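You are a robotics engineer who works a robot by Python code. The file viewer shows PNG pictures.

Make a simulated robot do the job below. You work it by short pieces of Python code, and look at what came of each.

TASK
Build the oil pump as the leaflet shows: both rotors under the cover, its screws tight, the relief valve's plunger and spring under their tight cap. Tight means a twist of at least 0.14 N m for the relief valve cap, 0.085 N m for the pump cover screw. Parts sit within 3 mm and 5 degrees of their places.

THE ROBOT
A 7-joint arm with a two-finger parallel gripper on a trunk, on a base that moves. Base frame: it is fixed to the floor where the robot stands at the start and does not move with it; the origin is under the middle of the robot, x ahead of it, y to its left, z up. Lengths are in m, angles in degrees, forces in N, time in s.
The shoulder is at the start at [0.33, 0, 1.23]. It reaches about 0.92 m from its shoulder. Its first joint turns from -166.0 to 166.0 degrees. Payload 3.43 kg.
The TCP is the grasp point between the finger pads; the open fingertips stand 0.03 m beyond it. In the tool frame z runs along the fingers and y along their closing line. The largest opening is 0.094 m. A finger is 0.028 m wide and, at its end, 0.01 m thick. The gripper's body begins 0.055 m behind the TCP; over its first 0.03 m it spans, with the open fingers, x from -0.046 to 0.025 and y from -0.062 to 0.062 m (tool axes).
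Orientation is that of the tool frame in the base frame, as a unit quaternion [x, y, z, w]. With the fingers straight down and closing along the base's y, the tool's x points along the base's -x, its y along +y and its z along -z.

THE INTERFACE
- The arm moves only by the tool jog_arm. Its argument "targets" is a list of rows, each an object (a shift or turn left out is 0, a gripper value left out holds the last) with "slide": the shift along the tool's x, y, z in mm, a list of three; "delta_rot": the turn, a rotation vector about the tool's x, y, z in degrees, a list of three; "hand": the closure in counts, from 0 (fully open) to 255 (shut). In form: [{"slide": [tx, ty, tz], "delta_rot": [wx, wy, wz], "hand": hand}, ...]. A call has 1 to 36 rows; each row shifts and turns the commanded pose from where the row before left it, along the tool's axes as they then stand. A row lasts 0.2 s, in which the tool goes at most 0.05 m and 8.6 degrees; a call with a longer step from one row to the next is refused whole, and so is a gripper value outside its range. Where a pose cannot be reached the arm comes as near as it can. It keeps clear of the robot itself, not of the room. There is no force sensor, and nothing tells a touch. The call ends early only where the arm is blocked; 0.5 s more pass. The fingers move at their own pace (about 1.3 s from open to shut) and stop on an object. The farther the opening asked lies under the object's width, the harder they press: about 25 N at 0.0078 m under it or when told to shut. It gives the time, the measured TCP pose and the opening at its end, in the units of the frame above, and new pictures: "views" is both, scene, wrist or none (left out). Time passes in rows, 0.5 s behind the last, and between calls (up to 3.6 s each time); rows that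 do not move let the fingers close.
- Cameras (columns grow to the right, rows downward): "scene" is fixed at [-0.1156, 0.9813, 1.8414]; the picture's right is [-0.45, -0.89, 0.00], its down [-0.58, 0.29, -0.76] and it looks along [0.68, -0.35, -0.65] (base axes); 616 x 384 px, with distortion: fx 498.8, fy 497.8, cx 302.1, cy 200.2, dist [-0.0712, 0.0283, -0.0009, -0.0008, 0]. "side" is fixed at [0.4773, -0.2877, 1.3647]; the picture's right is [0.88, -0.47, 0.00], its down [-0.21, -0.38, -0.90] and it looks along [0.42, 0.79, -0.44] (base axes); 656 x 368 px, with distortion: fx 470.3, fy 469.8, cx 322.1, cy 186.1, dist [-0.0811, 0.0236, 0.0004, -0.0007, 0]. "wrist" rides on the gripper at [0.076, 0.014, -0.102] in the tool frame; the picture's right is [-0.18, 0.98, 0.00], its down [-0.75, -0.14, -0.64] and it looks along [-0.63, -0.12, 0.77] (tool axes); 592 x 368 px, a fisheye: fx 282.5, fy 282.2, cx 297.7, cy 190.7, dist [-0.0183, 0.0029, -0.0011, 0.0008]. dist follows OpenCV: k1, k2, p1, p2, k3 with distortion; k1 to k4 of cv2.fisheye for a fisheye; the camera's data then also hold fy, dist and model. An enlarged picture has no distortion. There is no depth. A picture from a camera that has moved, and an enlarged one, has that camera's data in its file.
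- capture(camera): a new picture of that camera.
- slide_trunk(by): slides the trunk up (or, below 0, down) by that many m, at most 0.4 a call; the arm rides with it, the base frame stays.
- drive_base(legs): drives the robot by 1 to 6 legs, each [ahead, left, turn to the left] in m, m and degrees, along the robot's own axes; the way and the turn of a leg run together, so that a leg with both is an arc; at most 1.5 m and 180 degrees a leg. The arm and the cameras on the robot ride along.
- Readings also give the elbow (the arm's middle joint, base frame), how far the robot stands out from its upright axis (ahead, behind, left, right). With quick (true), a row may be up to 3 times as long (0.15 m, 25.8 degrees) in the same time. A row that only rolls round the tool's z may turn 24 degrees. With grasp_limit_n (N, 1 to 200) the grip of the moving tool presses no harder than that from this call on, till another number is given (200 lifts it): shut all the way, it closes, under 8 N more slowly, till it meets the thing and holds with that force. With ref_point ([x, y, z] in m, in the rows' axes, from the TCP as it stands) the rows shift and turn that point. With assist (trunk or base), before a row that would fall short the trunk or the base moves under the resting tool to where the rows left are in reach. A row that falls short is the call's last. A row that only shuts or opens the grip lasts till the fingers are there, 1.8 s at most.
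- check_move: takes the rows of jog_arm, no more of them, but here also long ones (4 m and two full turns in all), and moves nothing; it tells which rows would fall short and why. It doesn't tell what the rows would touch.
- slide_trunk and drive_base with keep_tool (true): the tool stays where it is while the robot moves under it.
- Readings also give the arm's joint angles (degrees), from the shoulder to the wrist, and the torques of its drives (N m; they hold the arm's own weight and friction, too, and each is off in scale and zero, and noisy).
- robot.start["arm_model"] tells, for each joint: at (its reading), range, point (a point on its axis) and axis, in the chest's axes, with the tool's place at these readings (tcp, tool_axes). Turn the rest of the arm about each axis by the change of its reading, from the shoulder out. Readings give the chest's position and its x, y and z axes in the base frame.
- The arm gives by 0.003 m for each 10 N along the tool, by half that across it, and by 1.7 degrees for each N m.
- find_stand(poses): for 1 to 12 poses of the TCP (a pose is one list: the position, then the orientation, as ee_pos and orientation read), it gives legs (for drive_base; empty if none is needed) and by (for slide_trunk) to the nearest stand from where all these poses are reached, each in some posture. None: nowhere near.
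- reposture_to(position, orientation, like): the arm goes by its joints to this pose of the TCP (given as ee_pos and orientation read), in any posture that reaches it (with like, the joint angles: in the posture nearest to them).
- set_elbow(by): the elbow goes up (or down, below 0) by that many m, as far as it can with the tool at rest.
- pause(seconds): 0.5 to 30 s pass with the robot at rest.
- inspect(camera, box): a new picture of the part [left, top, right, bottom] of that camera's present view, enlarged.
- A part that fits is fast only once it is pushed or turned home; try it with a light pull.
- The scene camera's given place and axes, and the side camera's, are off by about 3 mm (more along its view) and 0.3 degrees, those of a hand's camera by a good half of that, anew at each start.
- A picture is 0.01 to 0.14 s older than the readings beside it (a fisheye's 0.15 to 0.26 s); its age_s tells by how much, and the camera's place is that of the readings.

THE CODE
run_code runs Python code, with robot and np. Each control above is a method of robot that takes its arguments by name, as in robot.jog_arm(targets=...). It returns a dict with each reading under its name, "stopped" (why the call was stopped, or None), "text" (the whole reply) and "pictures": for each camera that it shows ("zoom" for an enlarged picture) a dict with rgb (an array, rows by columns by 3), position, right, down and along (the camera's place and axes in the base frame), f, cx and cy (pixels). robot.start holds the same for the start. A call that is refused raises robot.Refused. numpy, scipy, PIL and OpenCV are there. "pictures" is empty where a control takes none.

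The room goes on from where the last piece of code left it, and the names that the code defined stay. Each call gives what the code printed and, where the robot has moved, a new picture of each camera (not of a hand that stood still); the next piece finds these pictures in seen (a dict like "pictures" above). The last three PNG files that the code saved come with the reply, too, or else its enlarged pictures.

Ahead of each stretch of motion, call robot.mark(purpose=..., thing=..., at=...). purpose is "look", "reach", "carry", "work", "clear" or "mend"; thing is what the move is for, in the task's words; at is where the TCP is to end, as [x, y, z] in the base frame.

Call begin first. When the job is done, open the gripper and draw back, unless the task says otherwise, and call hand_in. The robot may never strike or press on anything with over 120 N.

Request:
begin()

```text
The code runs in /workdir/runs/start0.
clock: 0.0
ee_pos: [0.5474, 0.3602, 1.2922]
orientation: [0.0, 1.0, 0.0, 0.0]
grip_width: 0.0939
joint angles: [-9.0, 106.9, -64.4, 91.7, -70.6, 113.9, -71.3]
joint torques: [0.7, 24.5, 7.12, -1.01, 1.28, -0.2, -0.1]
elbow: [0.6695, 0.0905, 1.3554]
trunk travel left (down, up): [-0.425, 0.185]
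robot x, y, heading: [0.0001, -0.0013, 0.1]
stands out: [0.741, 0.45, 0.43, 0.29]
chest position: [0.3301, 0.001, 1.2297]
chest axes: [[1.0, 0.0, -0.0001], [0.0, 1.0, -0.0001], [0.0001, 0.0001, 1.0]]
at 0 s; pictures: scene, wrist, side
```

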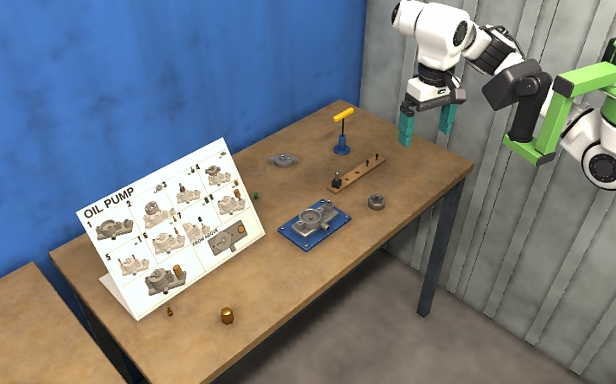

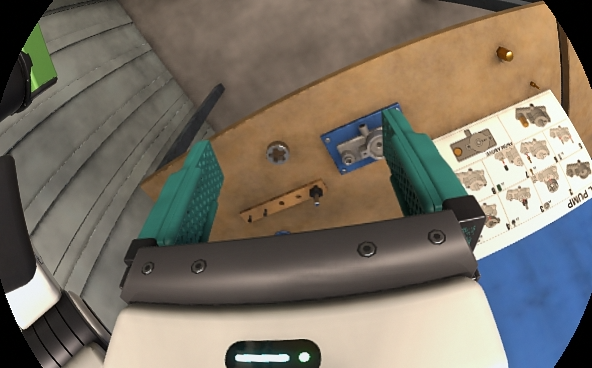

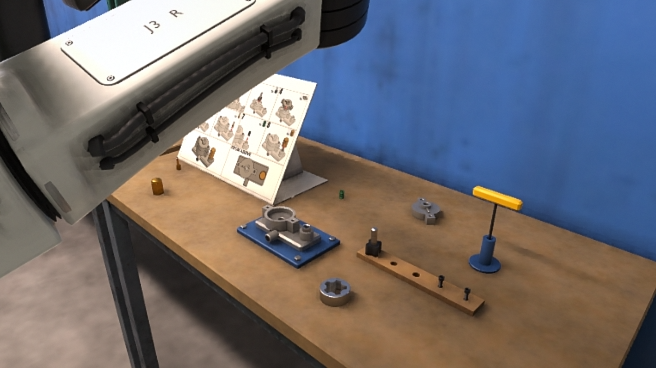

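```python
from PIL import Image
import cv2, json
print(robot.start.keys())
print(robot.start['arm_model'])
def zoom(cam, box, name):
    r = robot.inspect(camera=cam, box=box)
    p = r['pictures']['zoom']
    Image.fromarray(p['rgb']).save(name)
    return p
p=zoom('scene',[70,130,270,325],'leaf.png')
print(p['rgb'].shape, {k:v for k,v in p.items() if k!='rgb'})
```

```text
dict_keys(['stopped', 'text', 'clock', 'ee_pos', 'orientation', 'grip_width', 'joint angles', 'joint torques', 'elbow', 'trunk travel left (down, up)', 'robot x, y, heading', 'stands out', 'chest position', 'chest axes', 'pictures', 'arm_model'])
{'at': [-8.98, 106.93, -64.38, 91.75, -70.6, 113.85, -71.27], 'range': [[-164.0, 164.0], [-66.0, 124.0], [-147.0, 147.0], [2.0, 147.0], [-164.0, 164.0], [-115.0, 115.0], [-172.0, 172.0]], 'point': [[-0.0001, -0.0001, 0.1001], [-0.0001, -0.0001, 0.0001], [0.105, 0.0166, 0.0326], [0.3405, 0.088, 0.1237], [0.3447, 0.1858, 0.1777], [0.2177, 0.3588, 0.2682], [0.2177, 0.3588, 0.1982]], 'axis': [[0.0001, 0.0001, -1.0], [0.1562, -0.9877, 0.0], [0.9449, 0.1494, 0.2912], [-0.1918, -0.4682, 0.8626], [-0.2939, 0.866, 0.4046], [-0.9469, -0.3214, 0.0001], [-0.0002, 0.0003, -1.0]], 'slides': [False, False, False, False, False, False, False], 'tcp': [0.2177, 0.3588, 0.0632], 'tool_axes': [[-1.0, -0.0003, 0.0002], [-0.0003, 1.0, 0.0003], [-0.0002, 0.0003, -1.0]]}
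(385, 616, 3) {'position': array([-0.1156,  0.9813,  1.8414]), 'right': array([-0.454, -0.891,  0.   ]), 'down': array([-0.5775,  0.2943, -0.7615]), 'along': array([ 0.6785, -0.3457, -0.6481]), 'f': 966.5, 'cx': 567.9, 'cy': 137.9, 'age_s': 0.04}
at 0 s; pictures: leaf.png
```

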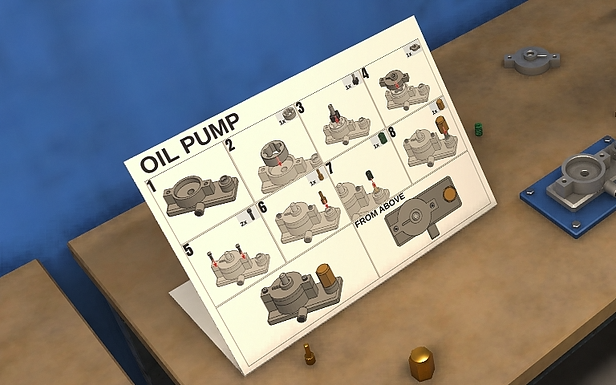

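```python
p=zoom('scene',[85,180,185,245],'leaf1.png')
p=zoom('scene',[160,148,260,213],'leaf2.png')
p=zoom('scene',[105,225,205,290],'leaf3.png')
```

```text
at 0 s; pictures: leaf1.png, leaf2.png, leaf3.png
```

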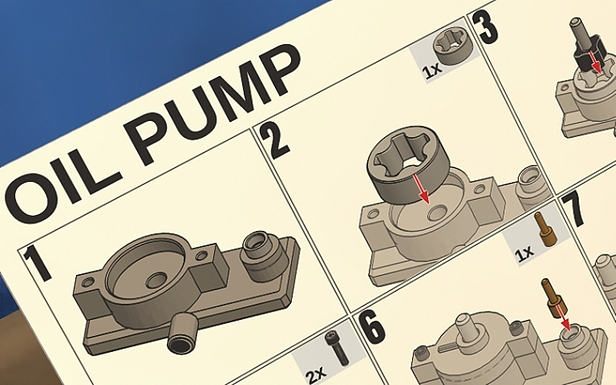

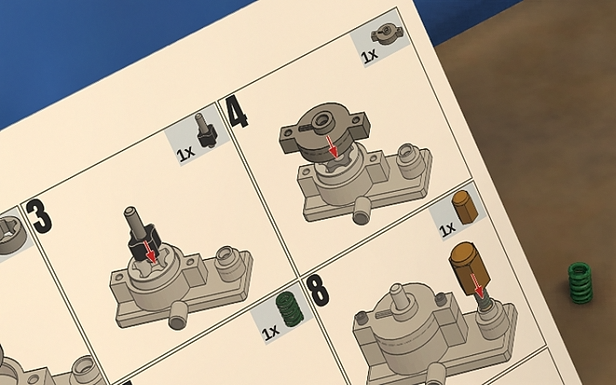

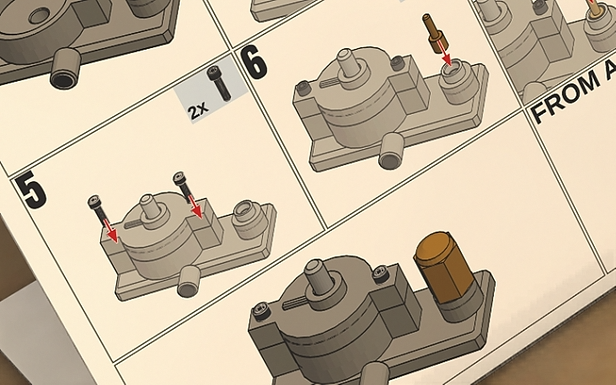

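```python
p=zoom('scene',[170,195,270,260],'leaf4.png')
p=zoom('scene',[265,190,365,255],'body_scene.png')
p=zoom('side',[230,195,345,270],'body_side.png')
```

```text
at 0 s; pictures: leaf4.png, body_scene.png, body_side.png
```

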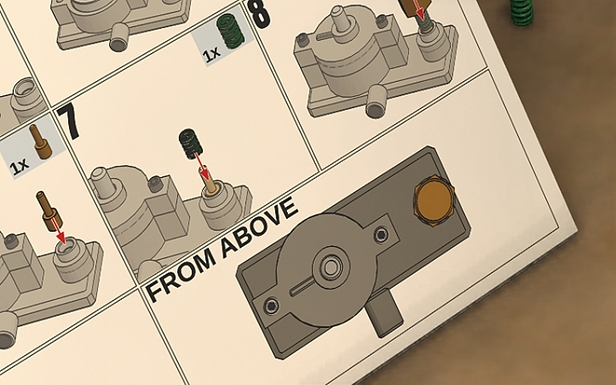

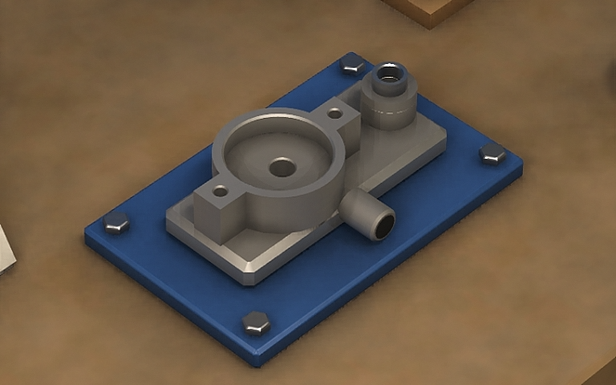

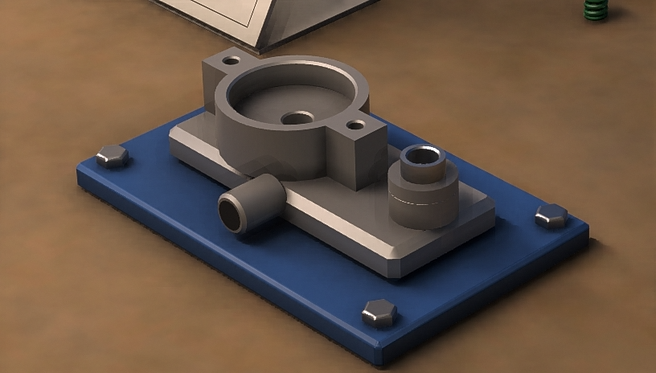

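```python
p=zoom('side',[350,215,490,320],'rack_side.png')
p=zoom('side',[400,170,540,280],'key_side.png')
p=zoom('side',[285,265,385,320],'rotor_side.png')
```

```text
at 0 s; pictures: rack_side.png, key_side.png, rotor_side.png
```

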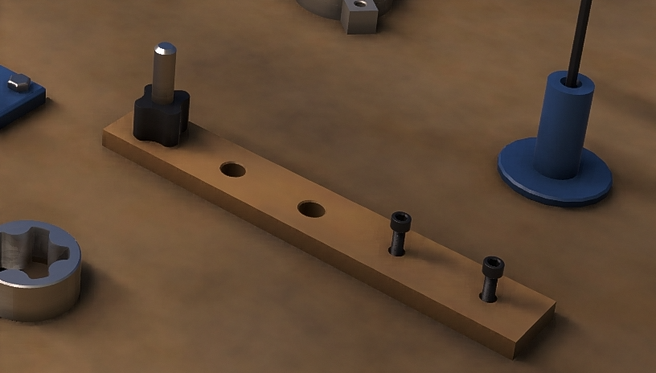

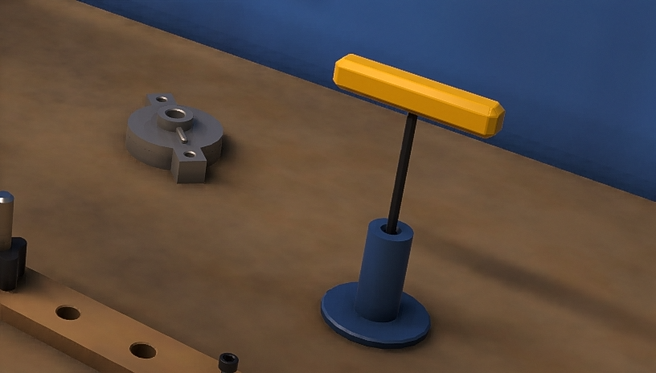

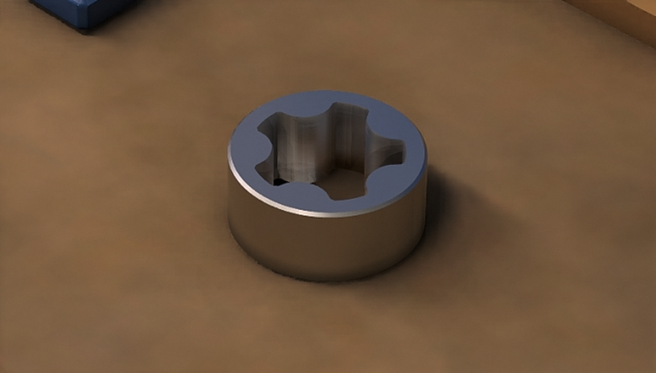

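```python
p=zoom('scene',[310,145,410,215],'rack_scene.png')
p=zoom('scene',[255,100,375,180],'key_scene.png')
p=zoom('scene',[150,285,250,340],'cap_scene.png')
```

```text
at 0 s; pictures: rack_scene.png, key_scene.png, cap_scene.png
```

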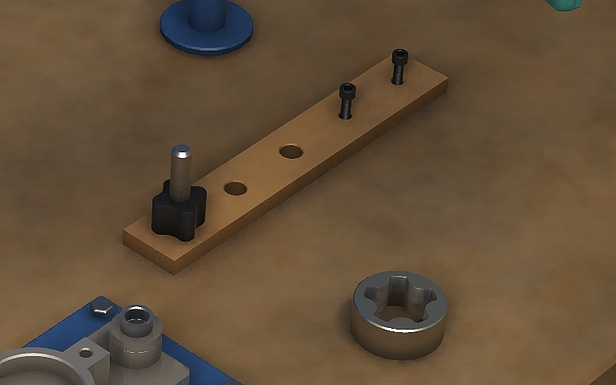

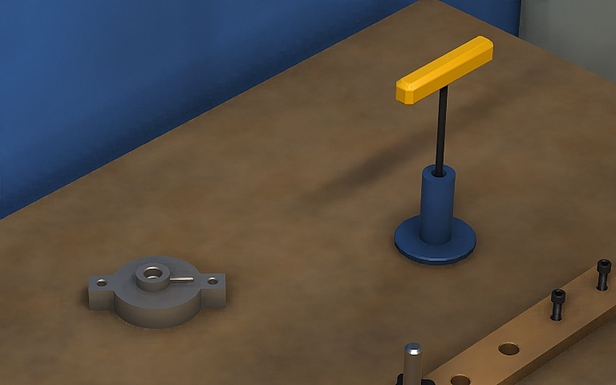

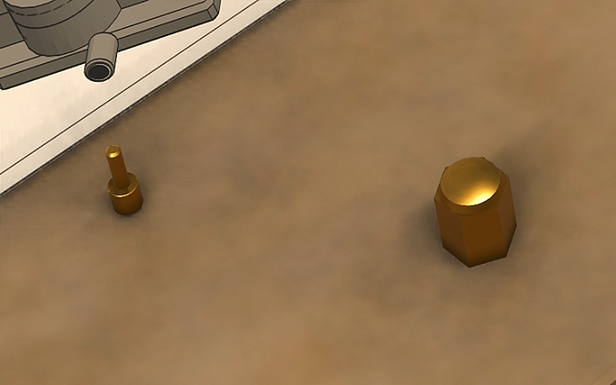

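```python
from scipy.spatial.transform import Rotation as Rot
from scipy.optimize import least_squares
np.set_printoptions(precision=4, suppress=True, linewidth=150)
Z={}
def zoom(cam, box, name, up=1, save=True):
    r = robot.inspect(camera=cam, box=[int(round(b)) for b in box])
    p = r['pictures']['zoom']
    p['cam']=cam
    Z[name]=p
    if save:
        im=Image.fromarray(p['rgb'])
        if up!=1: im=im.resize((im.width*up,im.height*up),Image.BICUBIC)
        im.save(name+'.png')
    return p
def camR(p):
    R=np.array([p['right'],p['down'],p['along']],float).T
    u,s,vt=np.linalg.svd(R); return u@vt
def ray(p,u,v):
    d=camR(p)@np.array([(u-p['cx'])/p['f'],(v-p['cy'])/p['f'],1.0])
    return np.array(p['position'],float), d/np.linalg.norm(d)
def proj(p,X):
    X=np.atleast_2d(X); c=(X-np.array(p['position']))@camR(p)
    return np.c_[c[:,0]/c[:,2]*p['f']+p['cx'], c[:,1]/c[:,2]*p['f']+p['cy']]
def onz(p,u,v,z):
    o,d=ray(p,u,v); return o+d*(z-o[2])/d[2]
def tri(*obs):
    A=np.zeros((3,3));b=np.zeros(3);rs=[]
    for p,u,v in obs:
        o,d=ray(p,u,v); M=np.eye(3)-np.outer(d,d); A+=M;b+=M@o; rs.append((o,M))
    X=np.linalg.solve(A,b)
    return X,[float(np.linalg.norm(M@(X-o))) for o,M in rs]
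a=zoom('scene',[265,190,365,253],'b_sc',2)
b=zoom('side',[234,200,343,261],'b_sd',2)
for p in (a,b): print(p['rgb'].shape,{k:v for k,v in p.items() if k!='rgb'})
print({k:{kk:vv for kk,vv in v.items() if kk!='rgb'} for k,v in robot.start['pictures'].items()})
```

```text
(385, 616, 3) {'position': array([-0.1156,  0.9813,  1.8414]), 'right': array([-0.454, -0.891,  0.   ]), 'down': array([-0.5775,  0.2943, -0.7615]), 'along': array([ 0.6785, -0.3457, -0.6481]), 'f': 3032.4, 'cx': 229.1, 'cy': 62.3, 'age_s': 0.04, 'cam': 'scene'}
(373, 656, 3) {'position': array([ 0.4773, -0.2877,  1.3647]), 'right': array([ 0.8814, -0.4723,  0.    ]), 'down': array([-0.2063, -0.3849, -0.8996]), 'along': array([ 0.4249,  0.7929, -0.4367]), 'f': 2818.5, 'cx': 530.2, 'cy': -80.8, 'age_s': 0.039, 'cam': 'side'}
{'scene': {'position': array([-0.1156,  0.9813,  1.8414]), 'right': array([-0.454, -0.891,  0.   ]), 'down': array([-0.5775,  0.2943, -0.7615]), 'along': array([ 0.6785, -0.3457, -0.6481]), 'f': 498.8, 'cx': 302.1, 'cy': 200.2, 'fy': 497.8, 'dist': array([-0.0712,  0.0283, -0.0009, -0.0008,  0.    ]), 'model': 'radial', 'age_s': 0.04}, 'wrist': {'position': array([0.472 , 0.3725, 1.3958]), 'right': array([ 0.184 ,  0.983 , -0.0007]), 'down': array([ 0.7536, -0.1406,  0.6421]), 'along': array([ 0.6311, -0.1187, -0.7667]), 'f': 282.5, 'cx': 297.7, 'cy': 190.7, 'fy': 282.2, 'dist': array([-0.0183,  0.0029, -0.0011,  0.0008]), 'model': 'fisheye', 'age_s': 0.185}, 'side': {'position': array([ 0.4773, -0.2877,  1.3647]), 'right': array([ 0.8814, -0.4723,  0.    ]), 'down': array([-0.2063, -0.3849, -0.8996]), 'along': array([ 0.4249,  0.7929, -0.4367]), 'f': 470.3, 'cx': 322.1, 'cy': 186.1, 'fy': 469.8, 'dist': array([-0.0811,  0.0236,  0.0004, -0.0007,  0.    ]), 'model': 'radial', 'age_s':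 0.039}}
at 0 s; pictures: b_sc.png, b_sd.png
```

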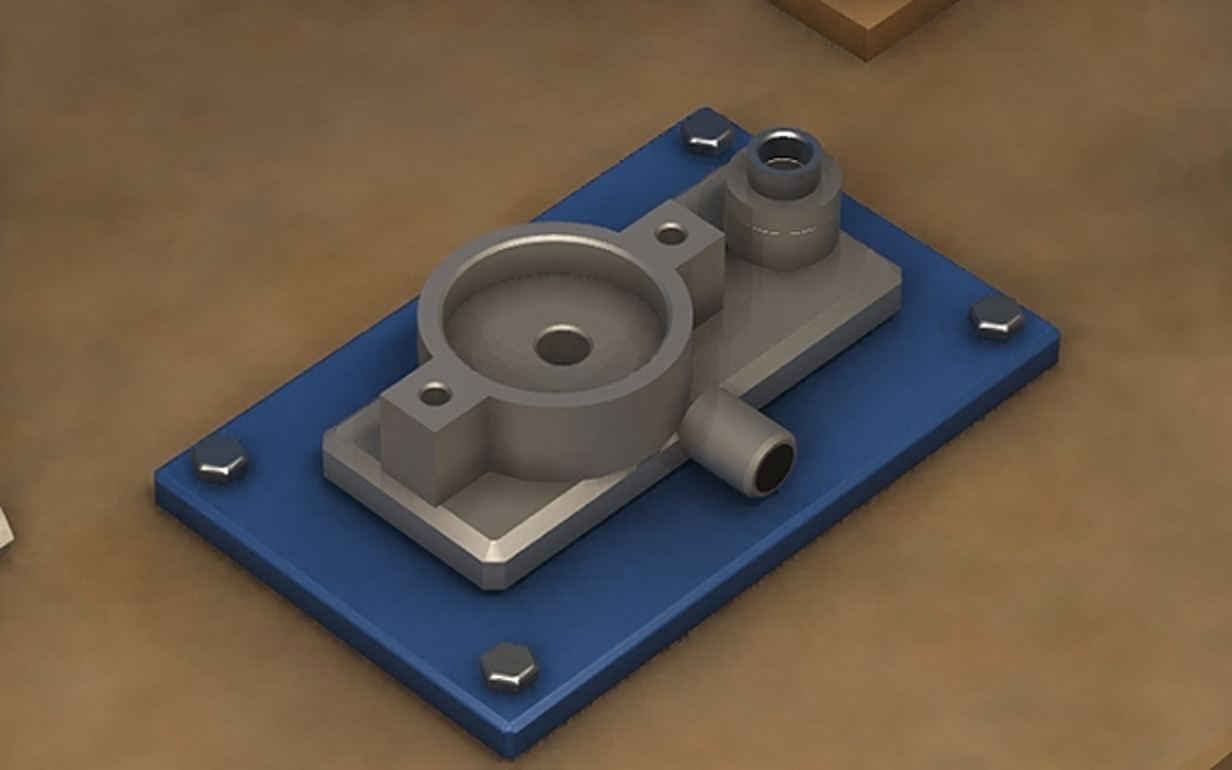

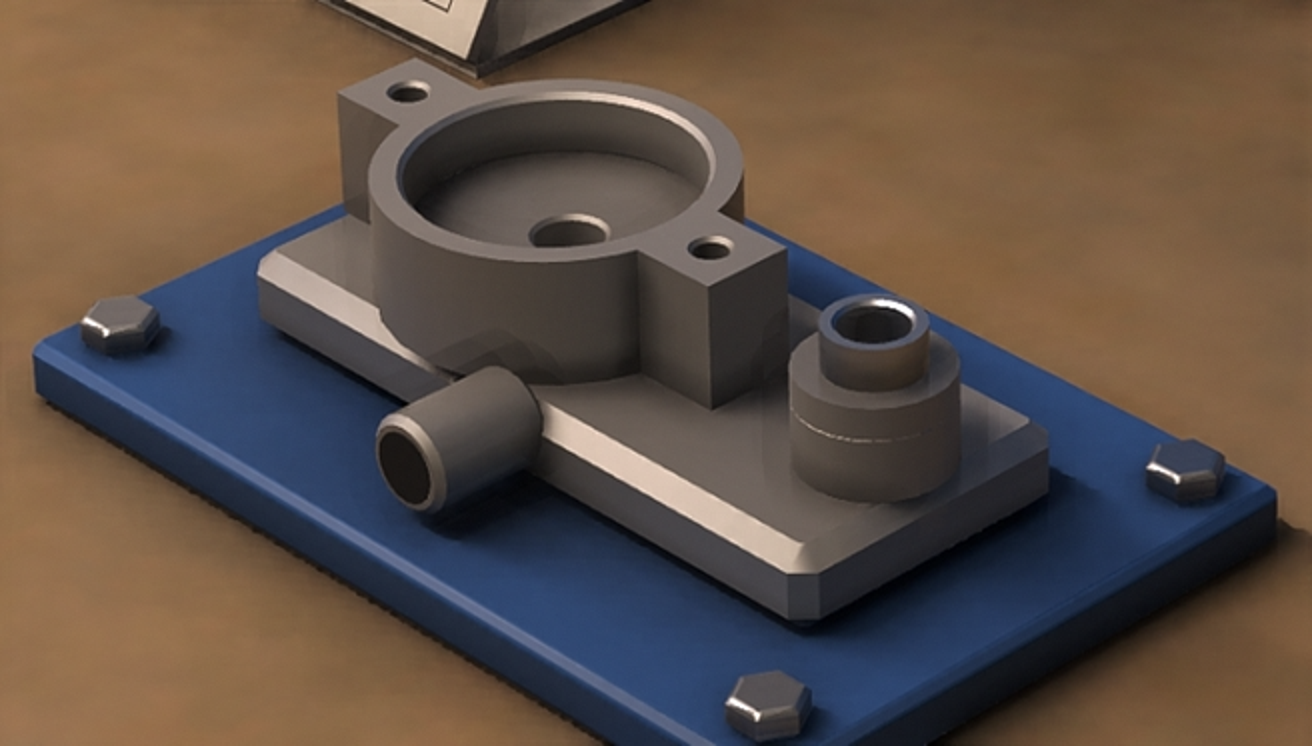

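```python
def h(U,V,k=2): return ((U+0.5)/k-0.5,(V+0.5)/k-0.5)
pts={'holeL':((434,393),(408,91)),'holeR':((671,233),(711,247)),'valve':((784,149),(874,319)),'shaft':((563,344),(569,232)),
'boltA':((509,662),(120,317)),'boltB':((997,312),(768,692)),'boltC':((706,127),(1185,460)),'pocket':((556,313),(556,168))}
for k,(s,d) in pts.items():
    X,r=tri((Z['b_sc'],*h(*s)),(Z['b_sd'],*h(*d)))
    print(k,X,np.round(r,4))
a=zoom('wrist',[310,95,410,185],'b_w',2)
print({k:v for k,v in a.items() if k!='rgb'})
```

```text
holeL [0.7866 0.5268 0.8987] [0.0024 0.0024]
holeR [0.8101 0.4526 0.8989] [0.0025 0.0025]
valve [0.8219 0.4156 0.9013] [0.0026 0.0026]
shaft [0.799  0.4869 0.8872] [0.0023 0.0023]
boltA [0.7339 0.5346 0.8634] [0.0021 0.0021]
boltB [0.7836 0.3773 0.8646] [0.0023 0.0023]
boltC [0.8747 0.4066 0.8642] [0.0029 0.0029]
pocket [0.7982 0.4894 0.8986] [0.0023 0.0023]
{'position': array([0.472 , 0.3725, 1.3958]), 'right': array([ 0.184 ,  0.983 , -0.0007]), 'down': array([ 0.7536, -0.1406,  0.6421]), 'along': array([ 0.6311, -0.1187, -0.7667]), 'f': 1491.5, 'cx': -65.4, 'cy': 591.1, 'age_s': 0.185, 'cam': 'wrist'}
at 0 s; pictures: b_w.png
```

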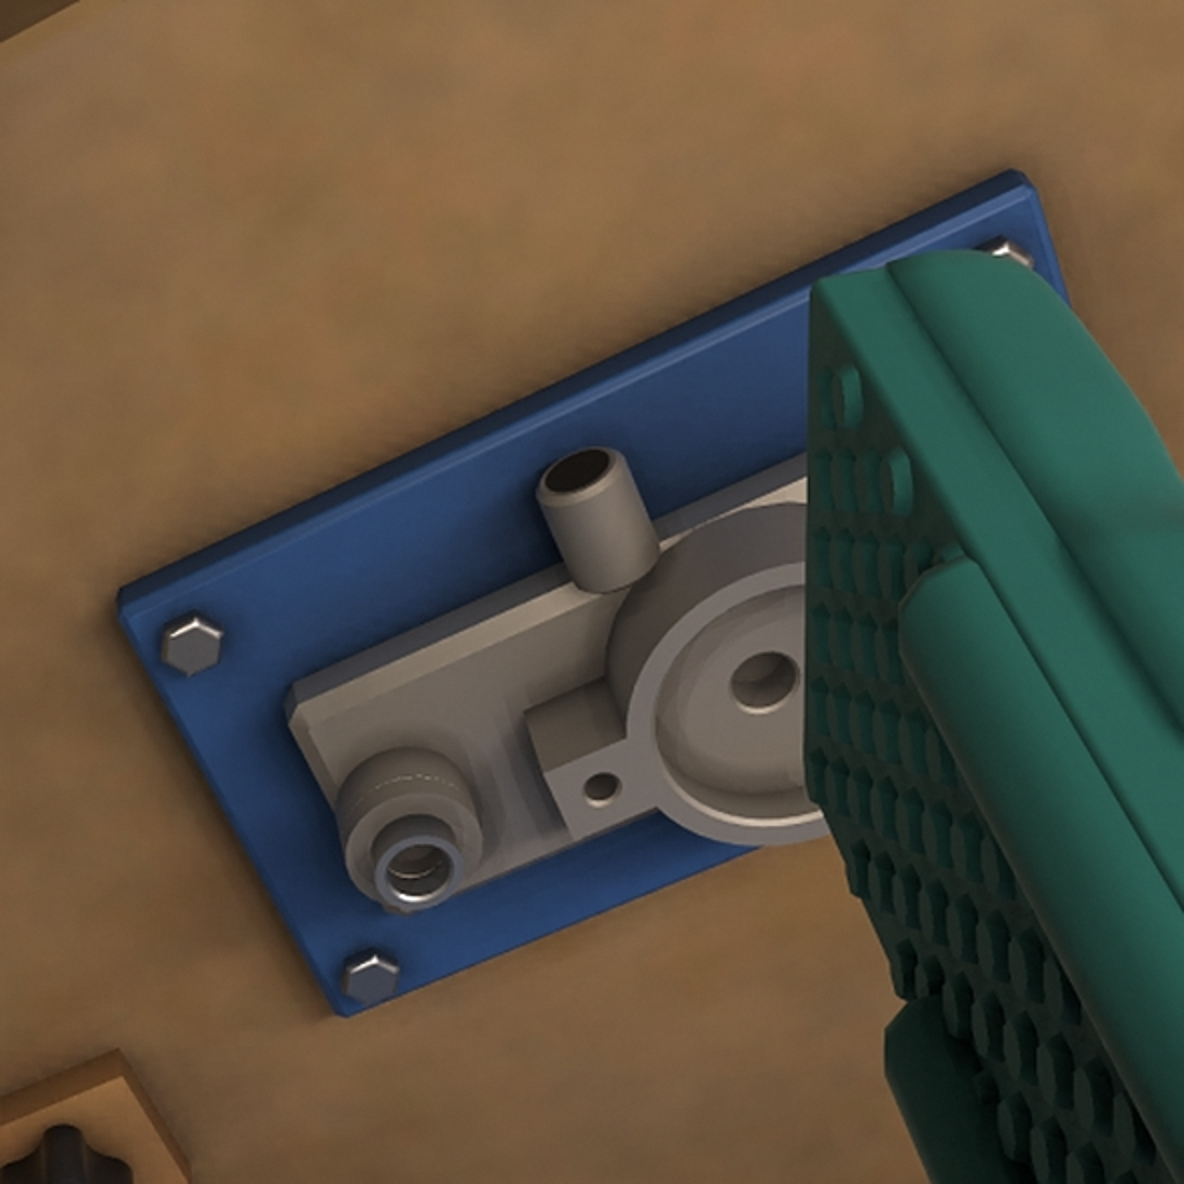

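```python
a=zoom('scene',[305,150,405,213],'r_sc',2)
b=zoom('side',[305,222,414,283],'r_sd',2)
c=zoom('wrist',[236,135,334,230],'r_w',2)
```

```text
at 0 s; pictures: r_sc.png, r_sd.png, r_w.png
```

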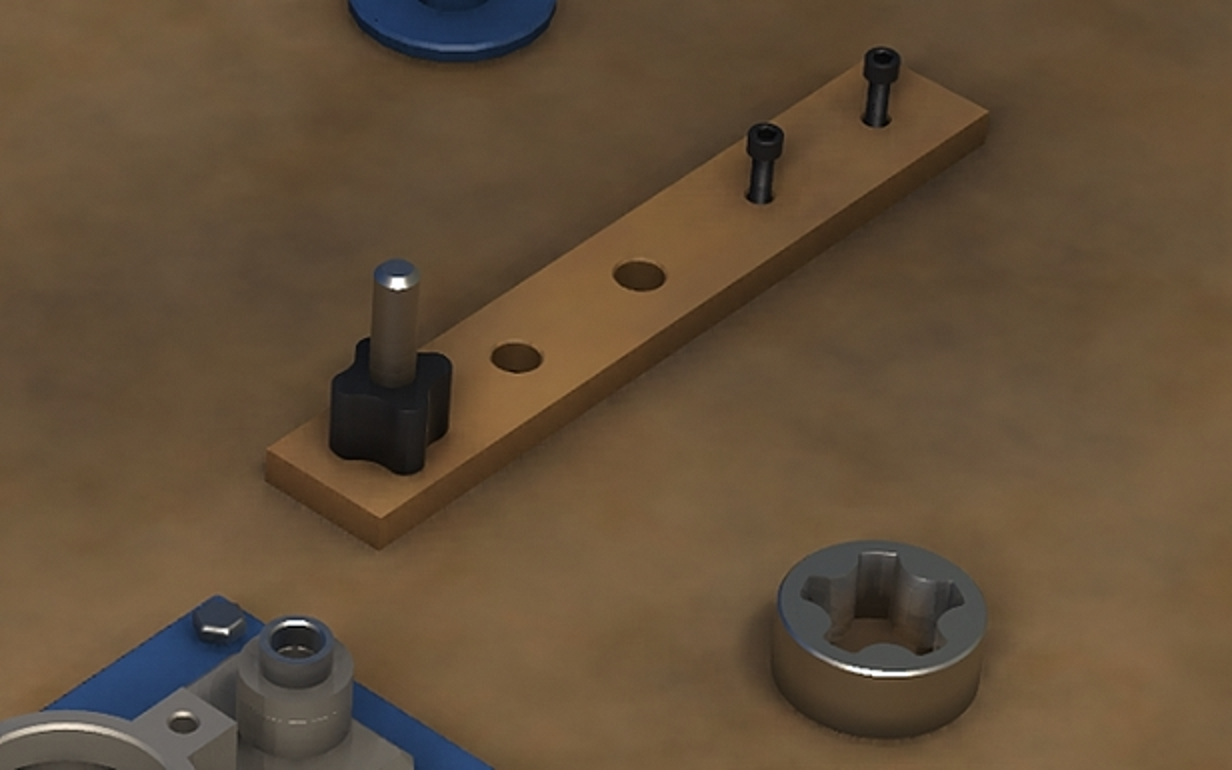

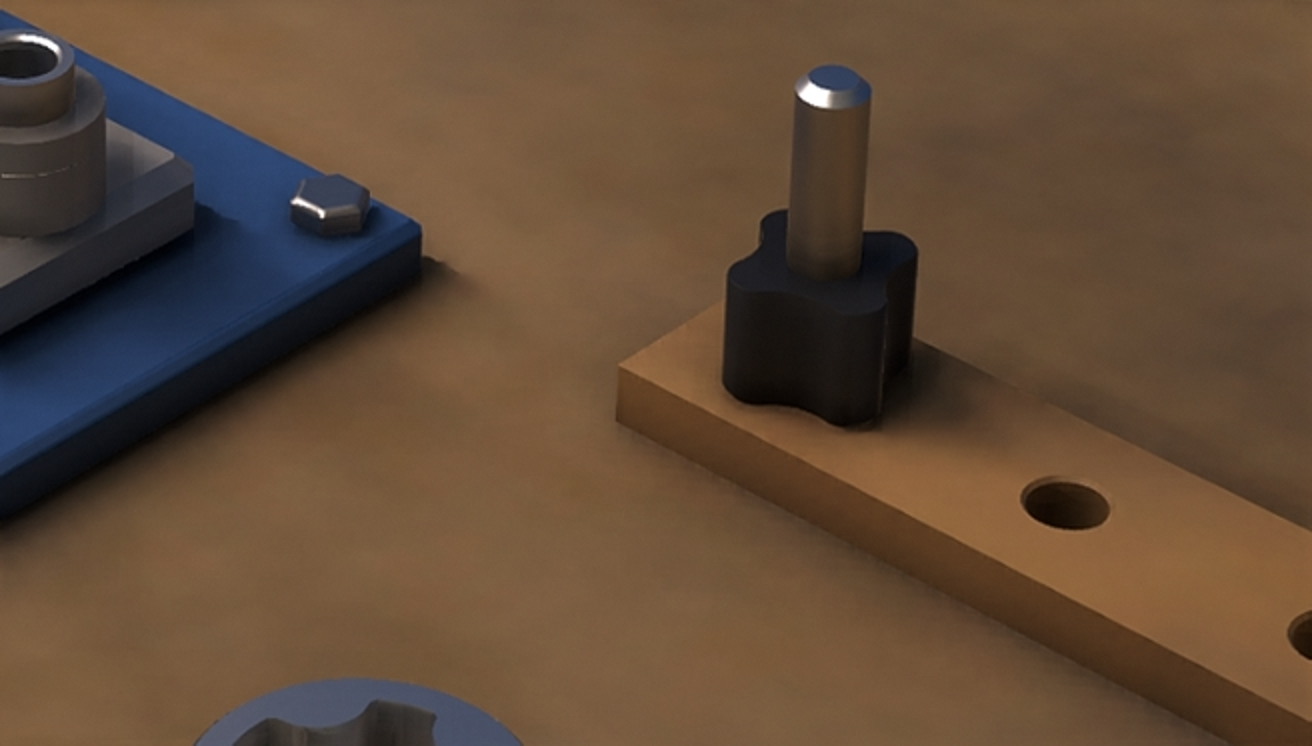

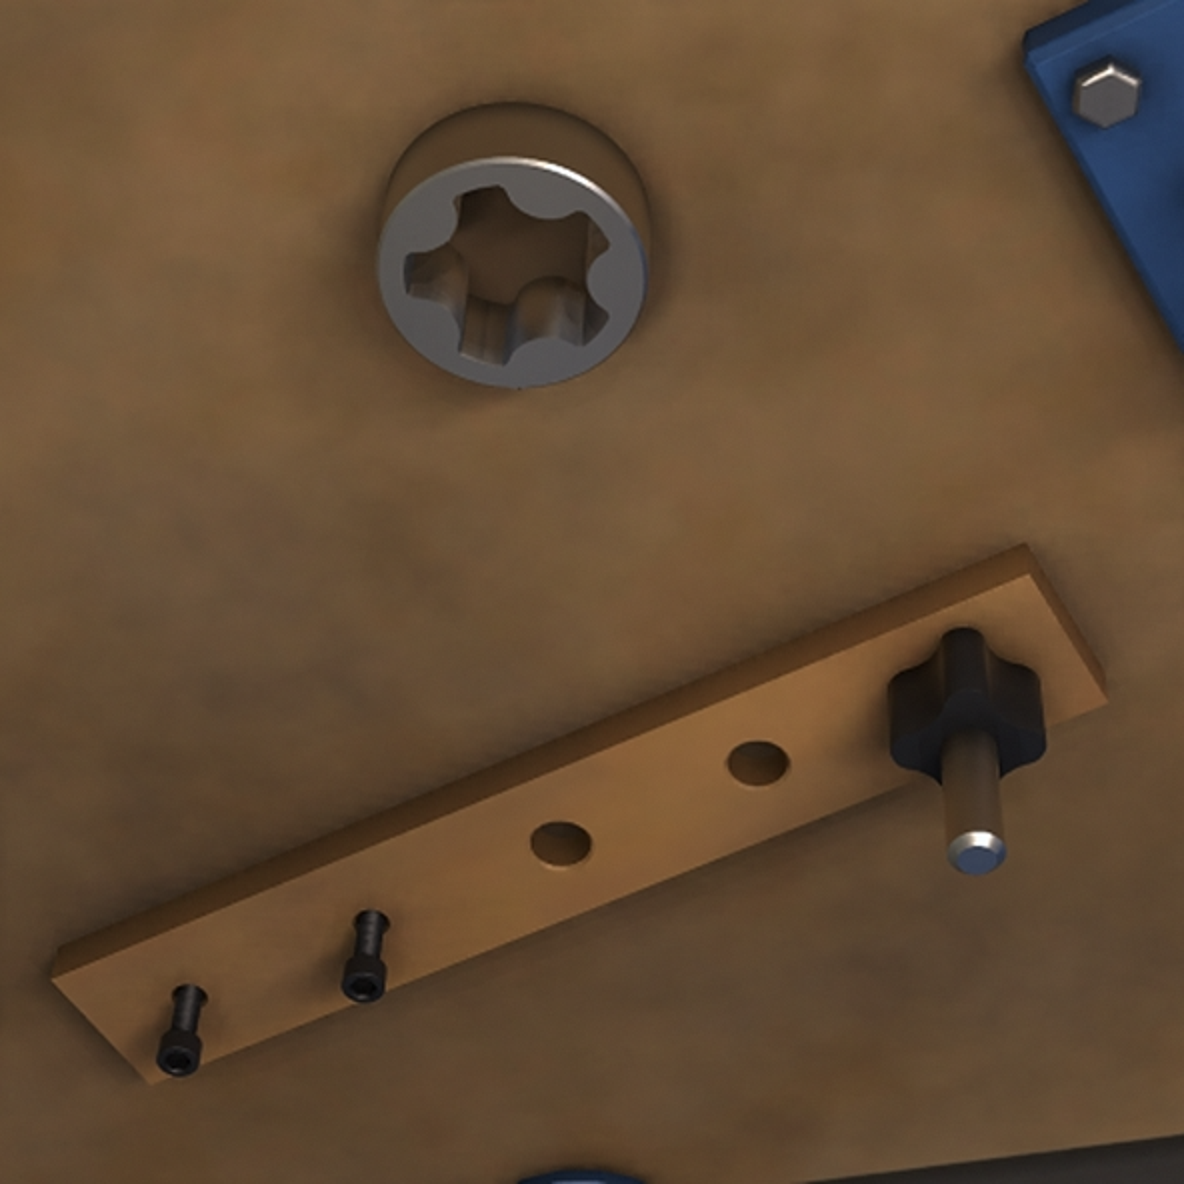

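```python
a=zoom('side',[385,258,494,319],'s_sd',2)
b=zoom('side',[285,262,394,323],'o_sd',2)
c=zoom('side',[335,180,444,241],'c_sd',2)
```

```text
at 0 s; pictures: s_sd.png, o_sd.png, c_sd.png
```

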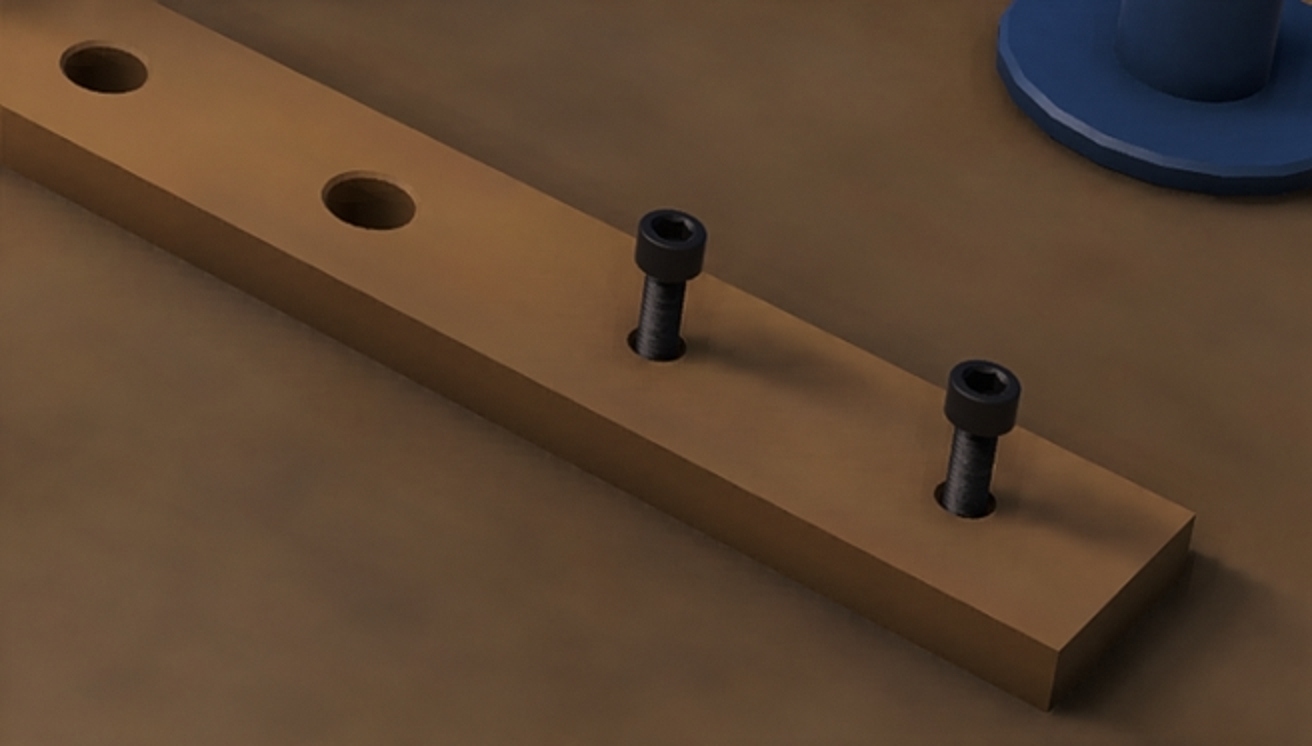

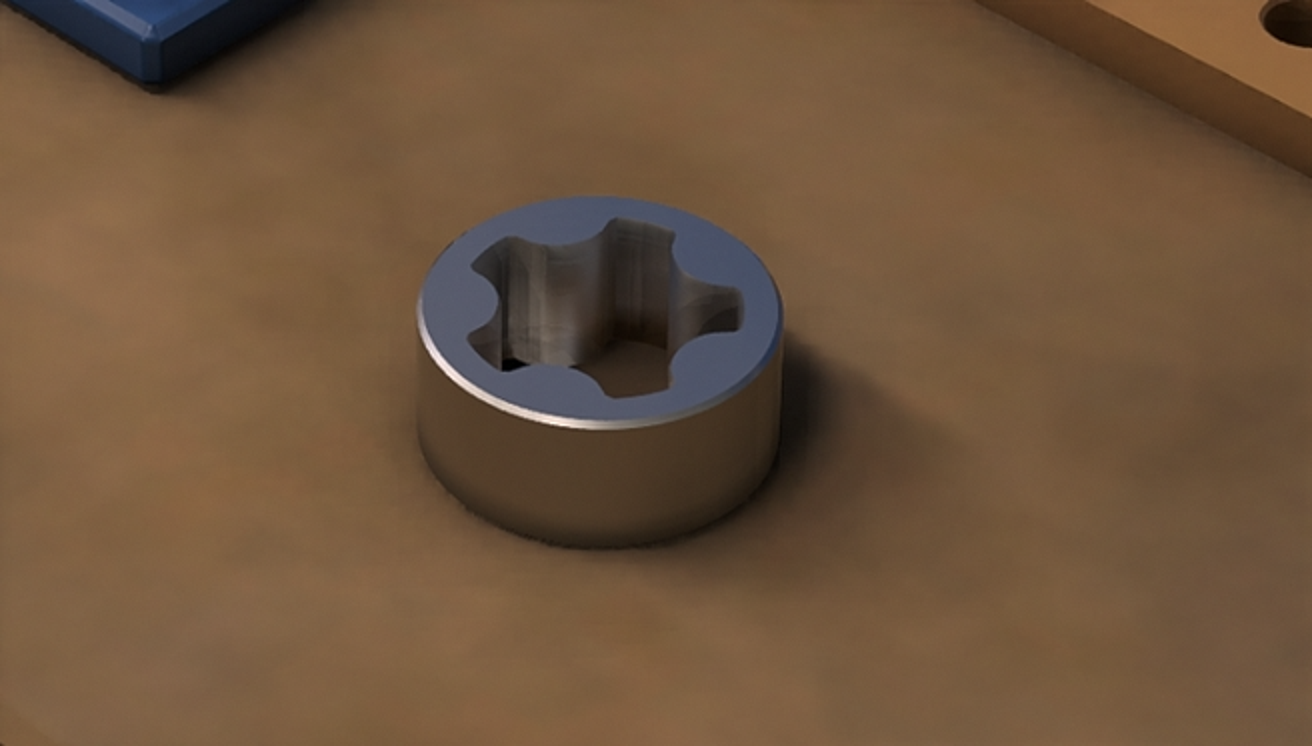

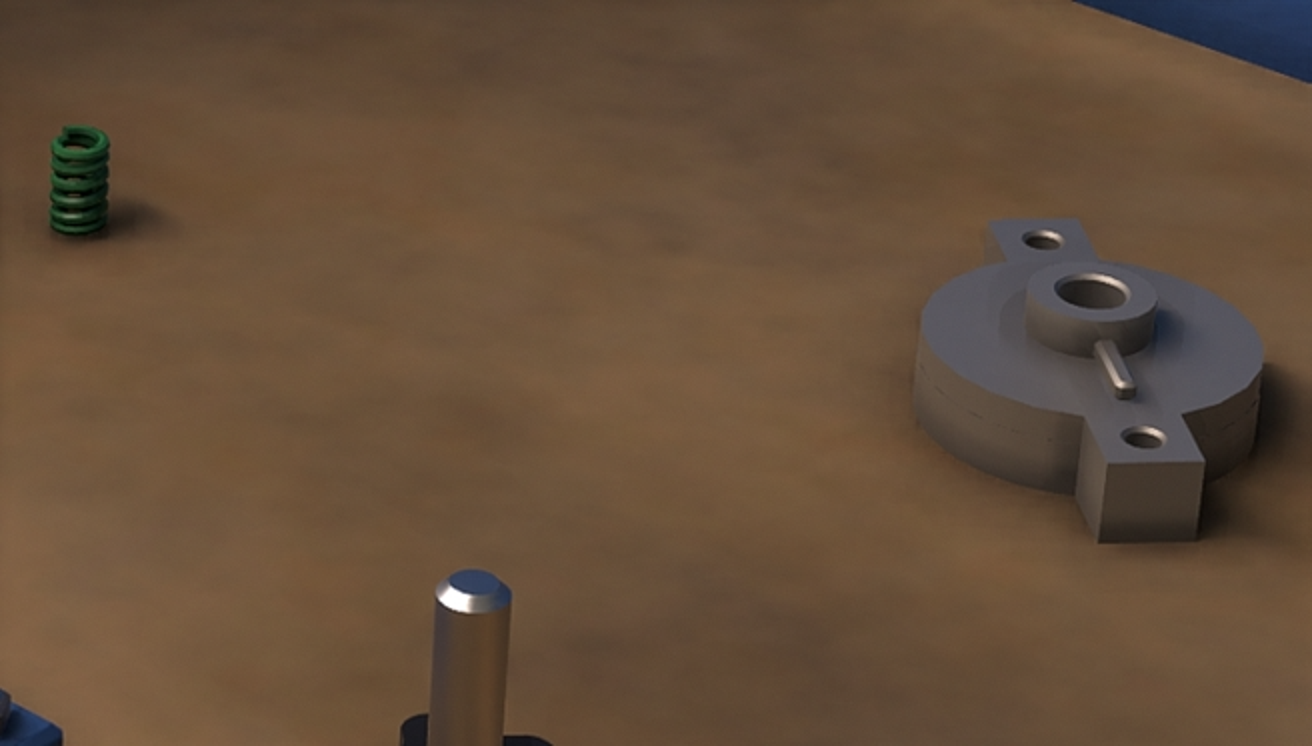

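```python
a=zoom('scene',[225,145,325,208],'c_sc',2)
b=zoom('scene',[295,98,395,161],'k_sc',2)
c=zoom('side',[430,180,570,280],'k_sd',2)
```

```text
at 0 s; pictures: c_sc.png, k_sc.png, k_sd.png
```

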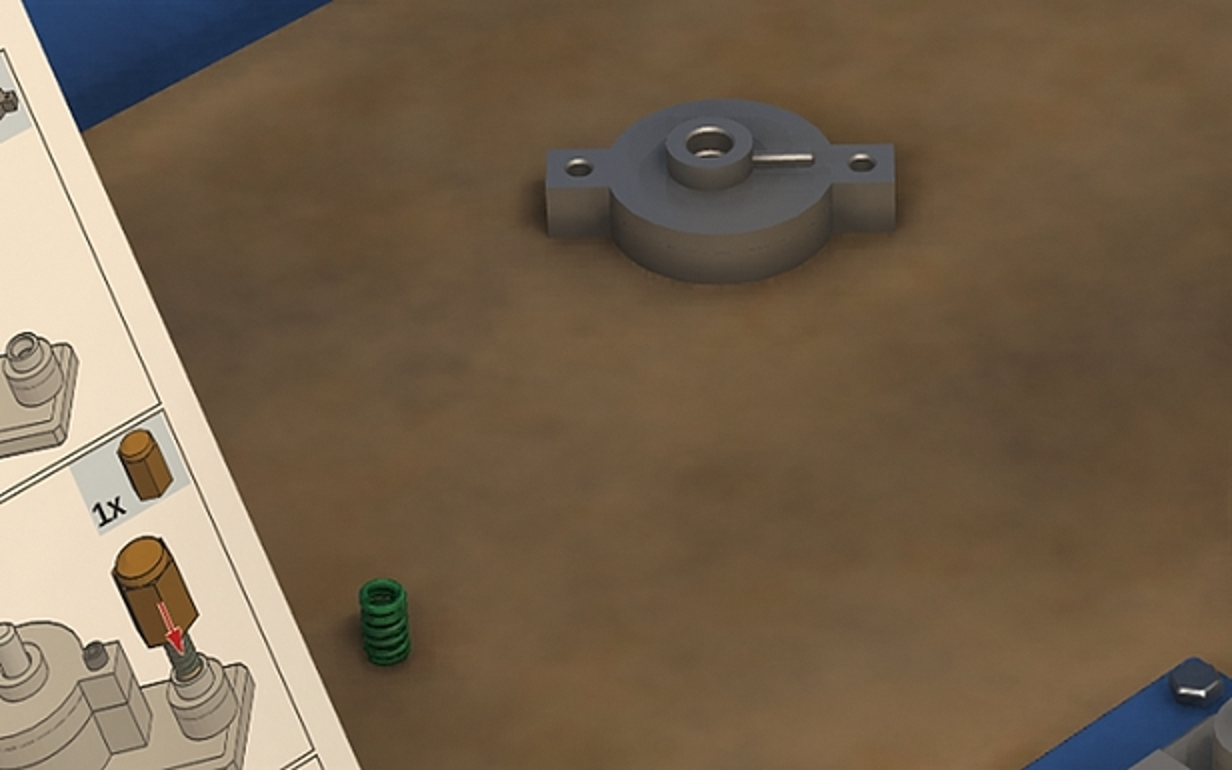

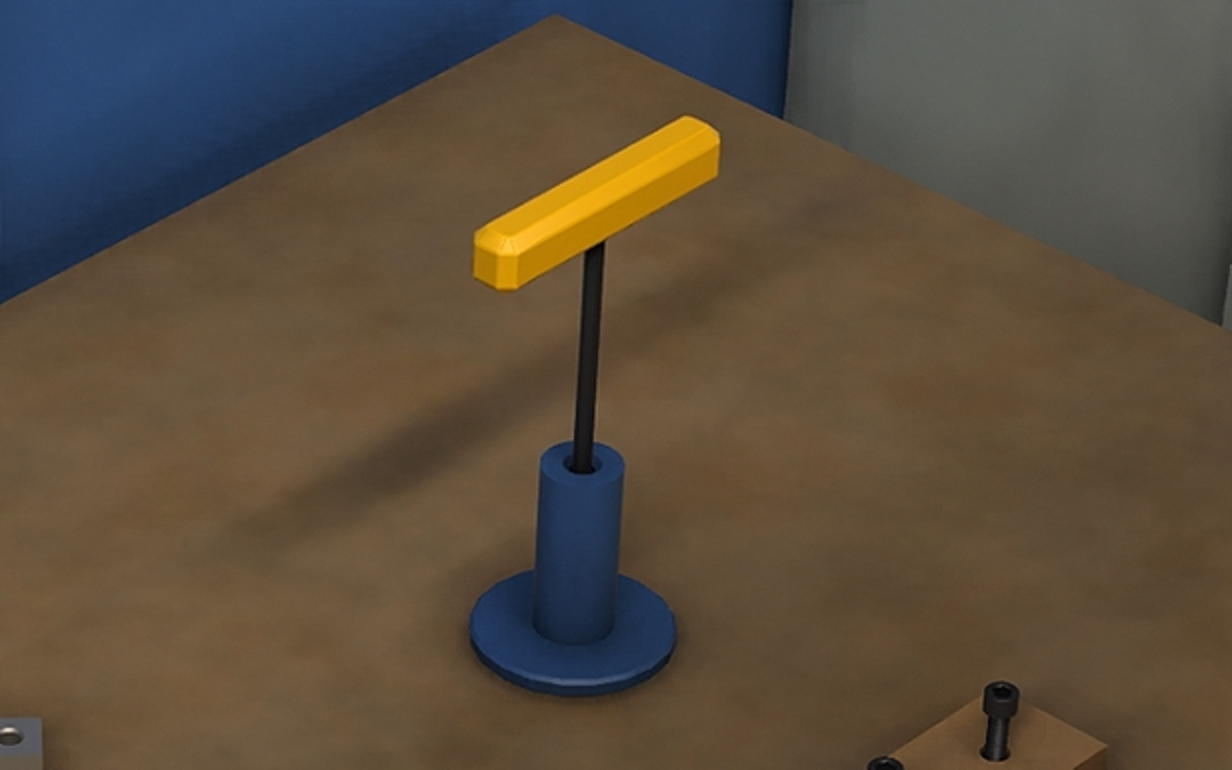

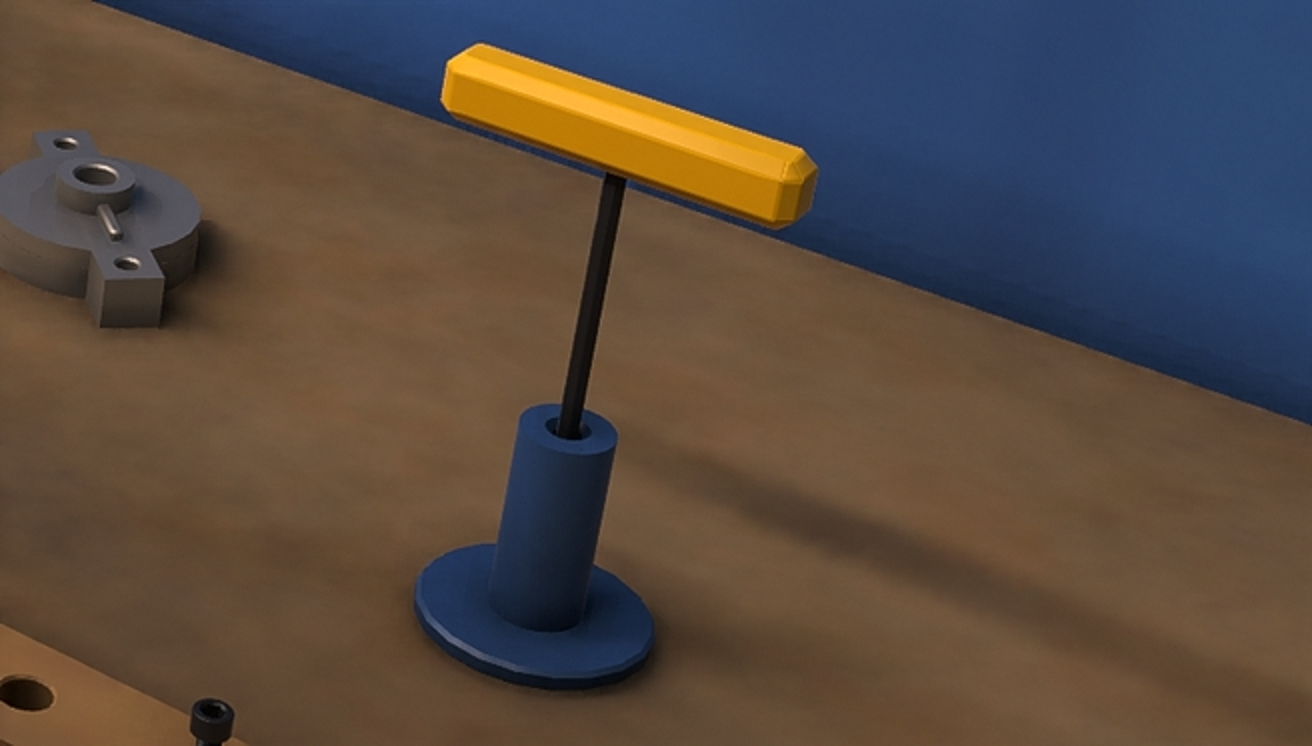

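```python
a=zoom('scene',[150,280,250,343],'p_sc',2)
b=zoom('side',[115,145,224,206],'p_sd',2)
c=zoom('wrist',[480,30,560,110],'p_w',2)
```

```text
at 0 s; pictures: p_sc.png, p_sd.png, p_w.png
```

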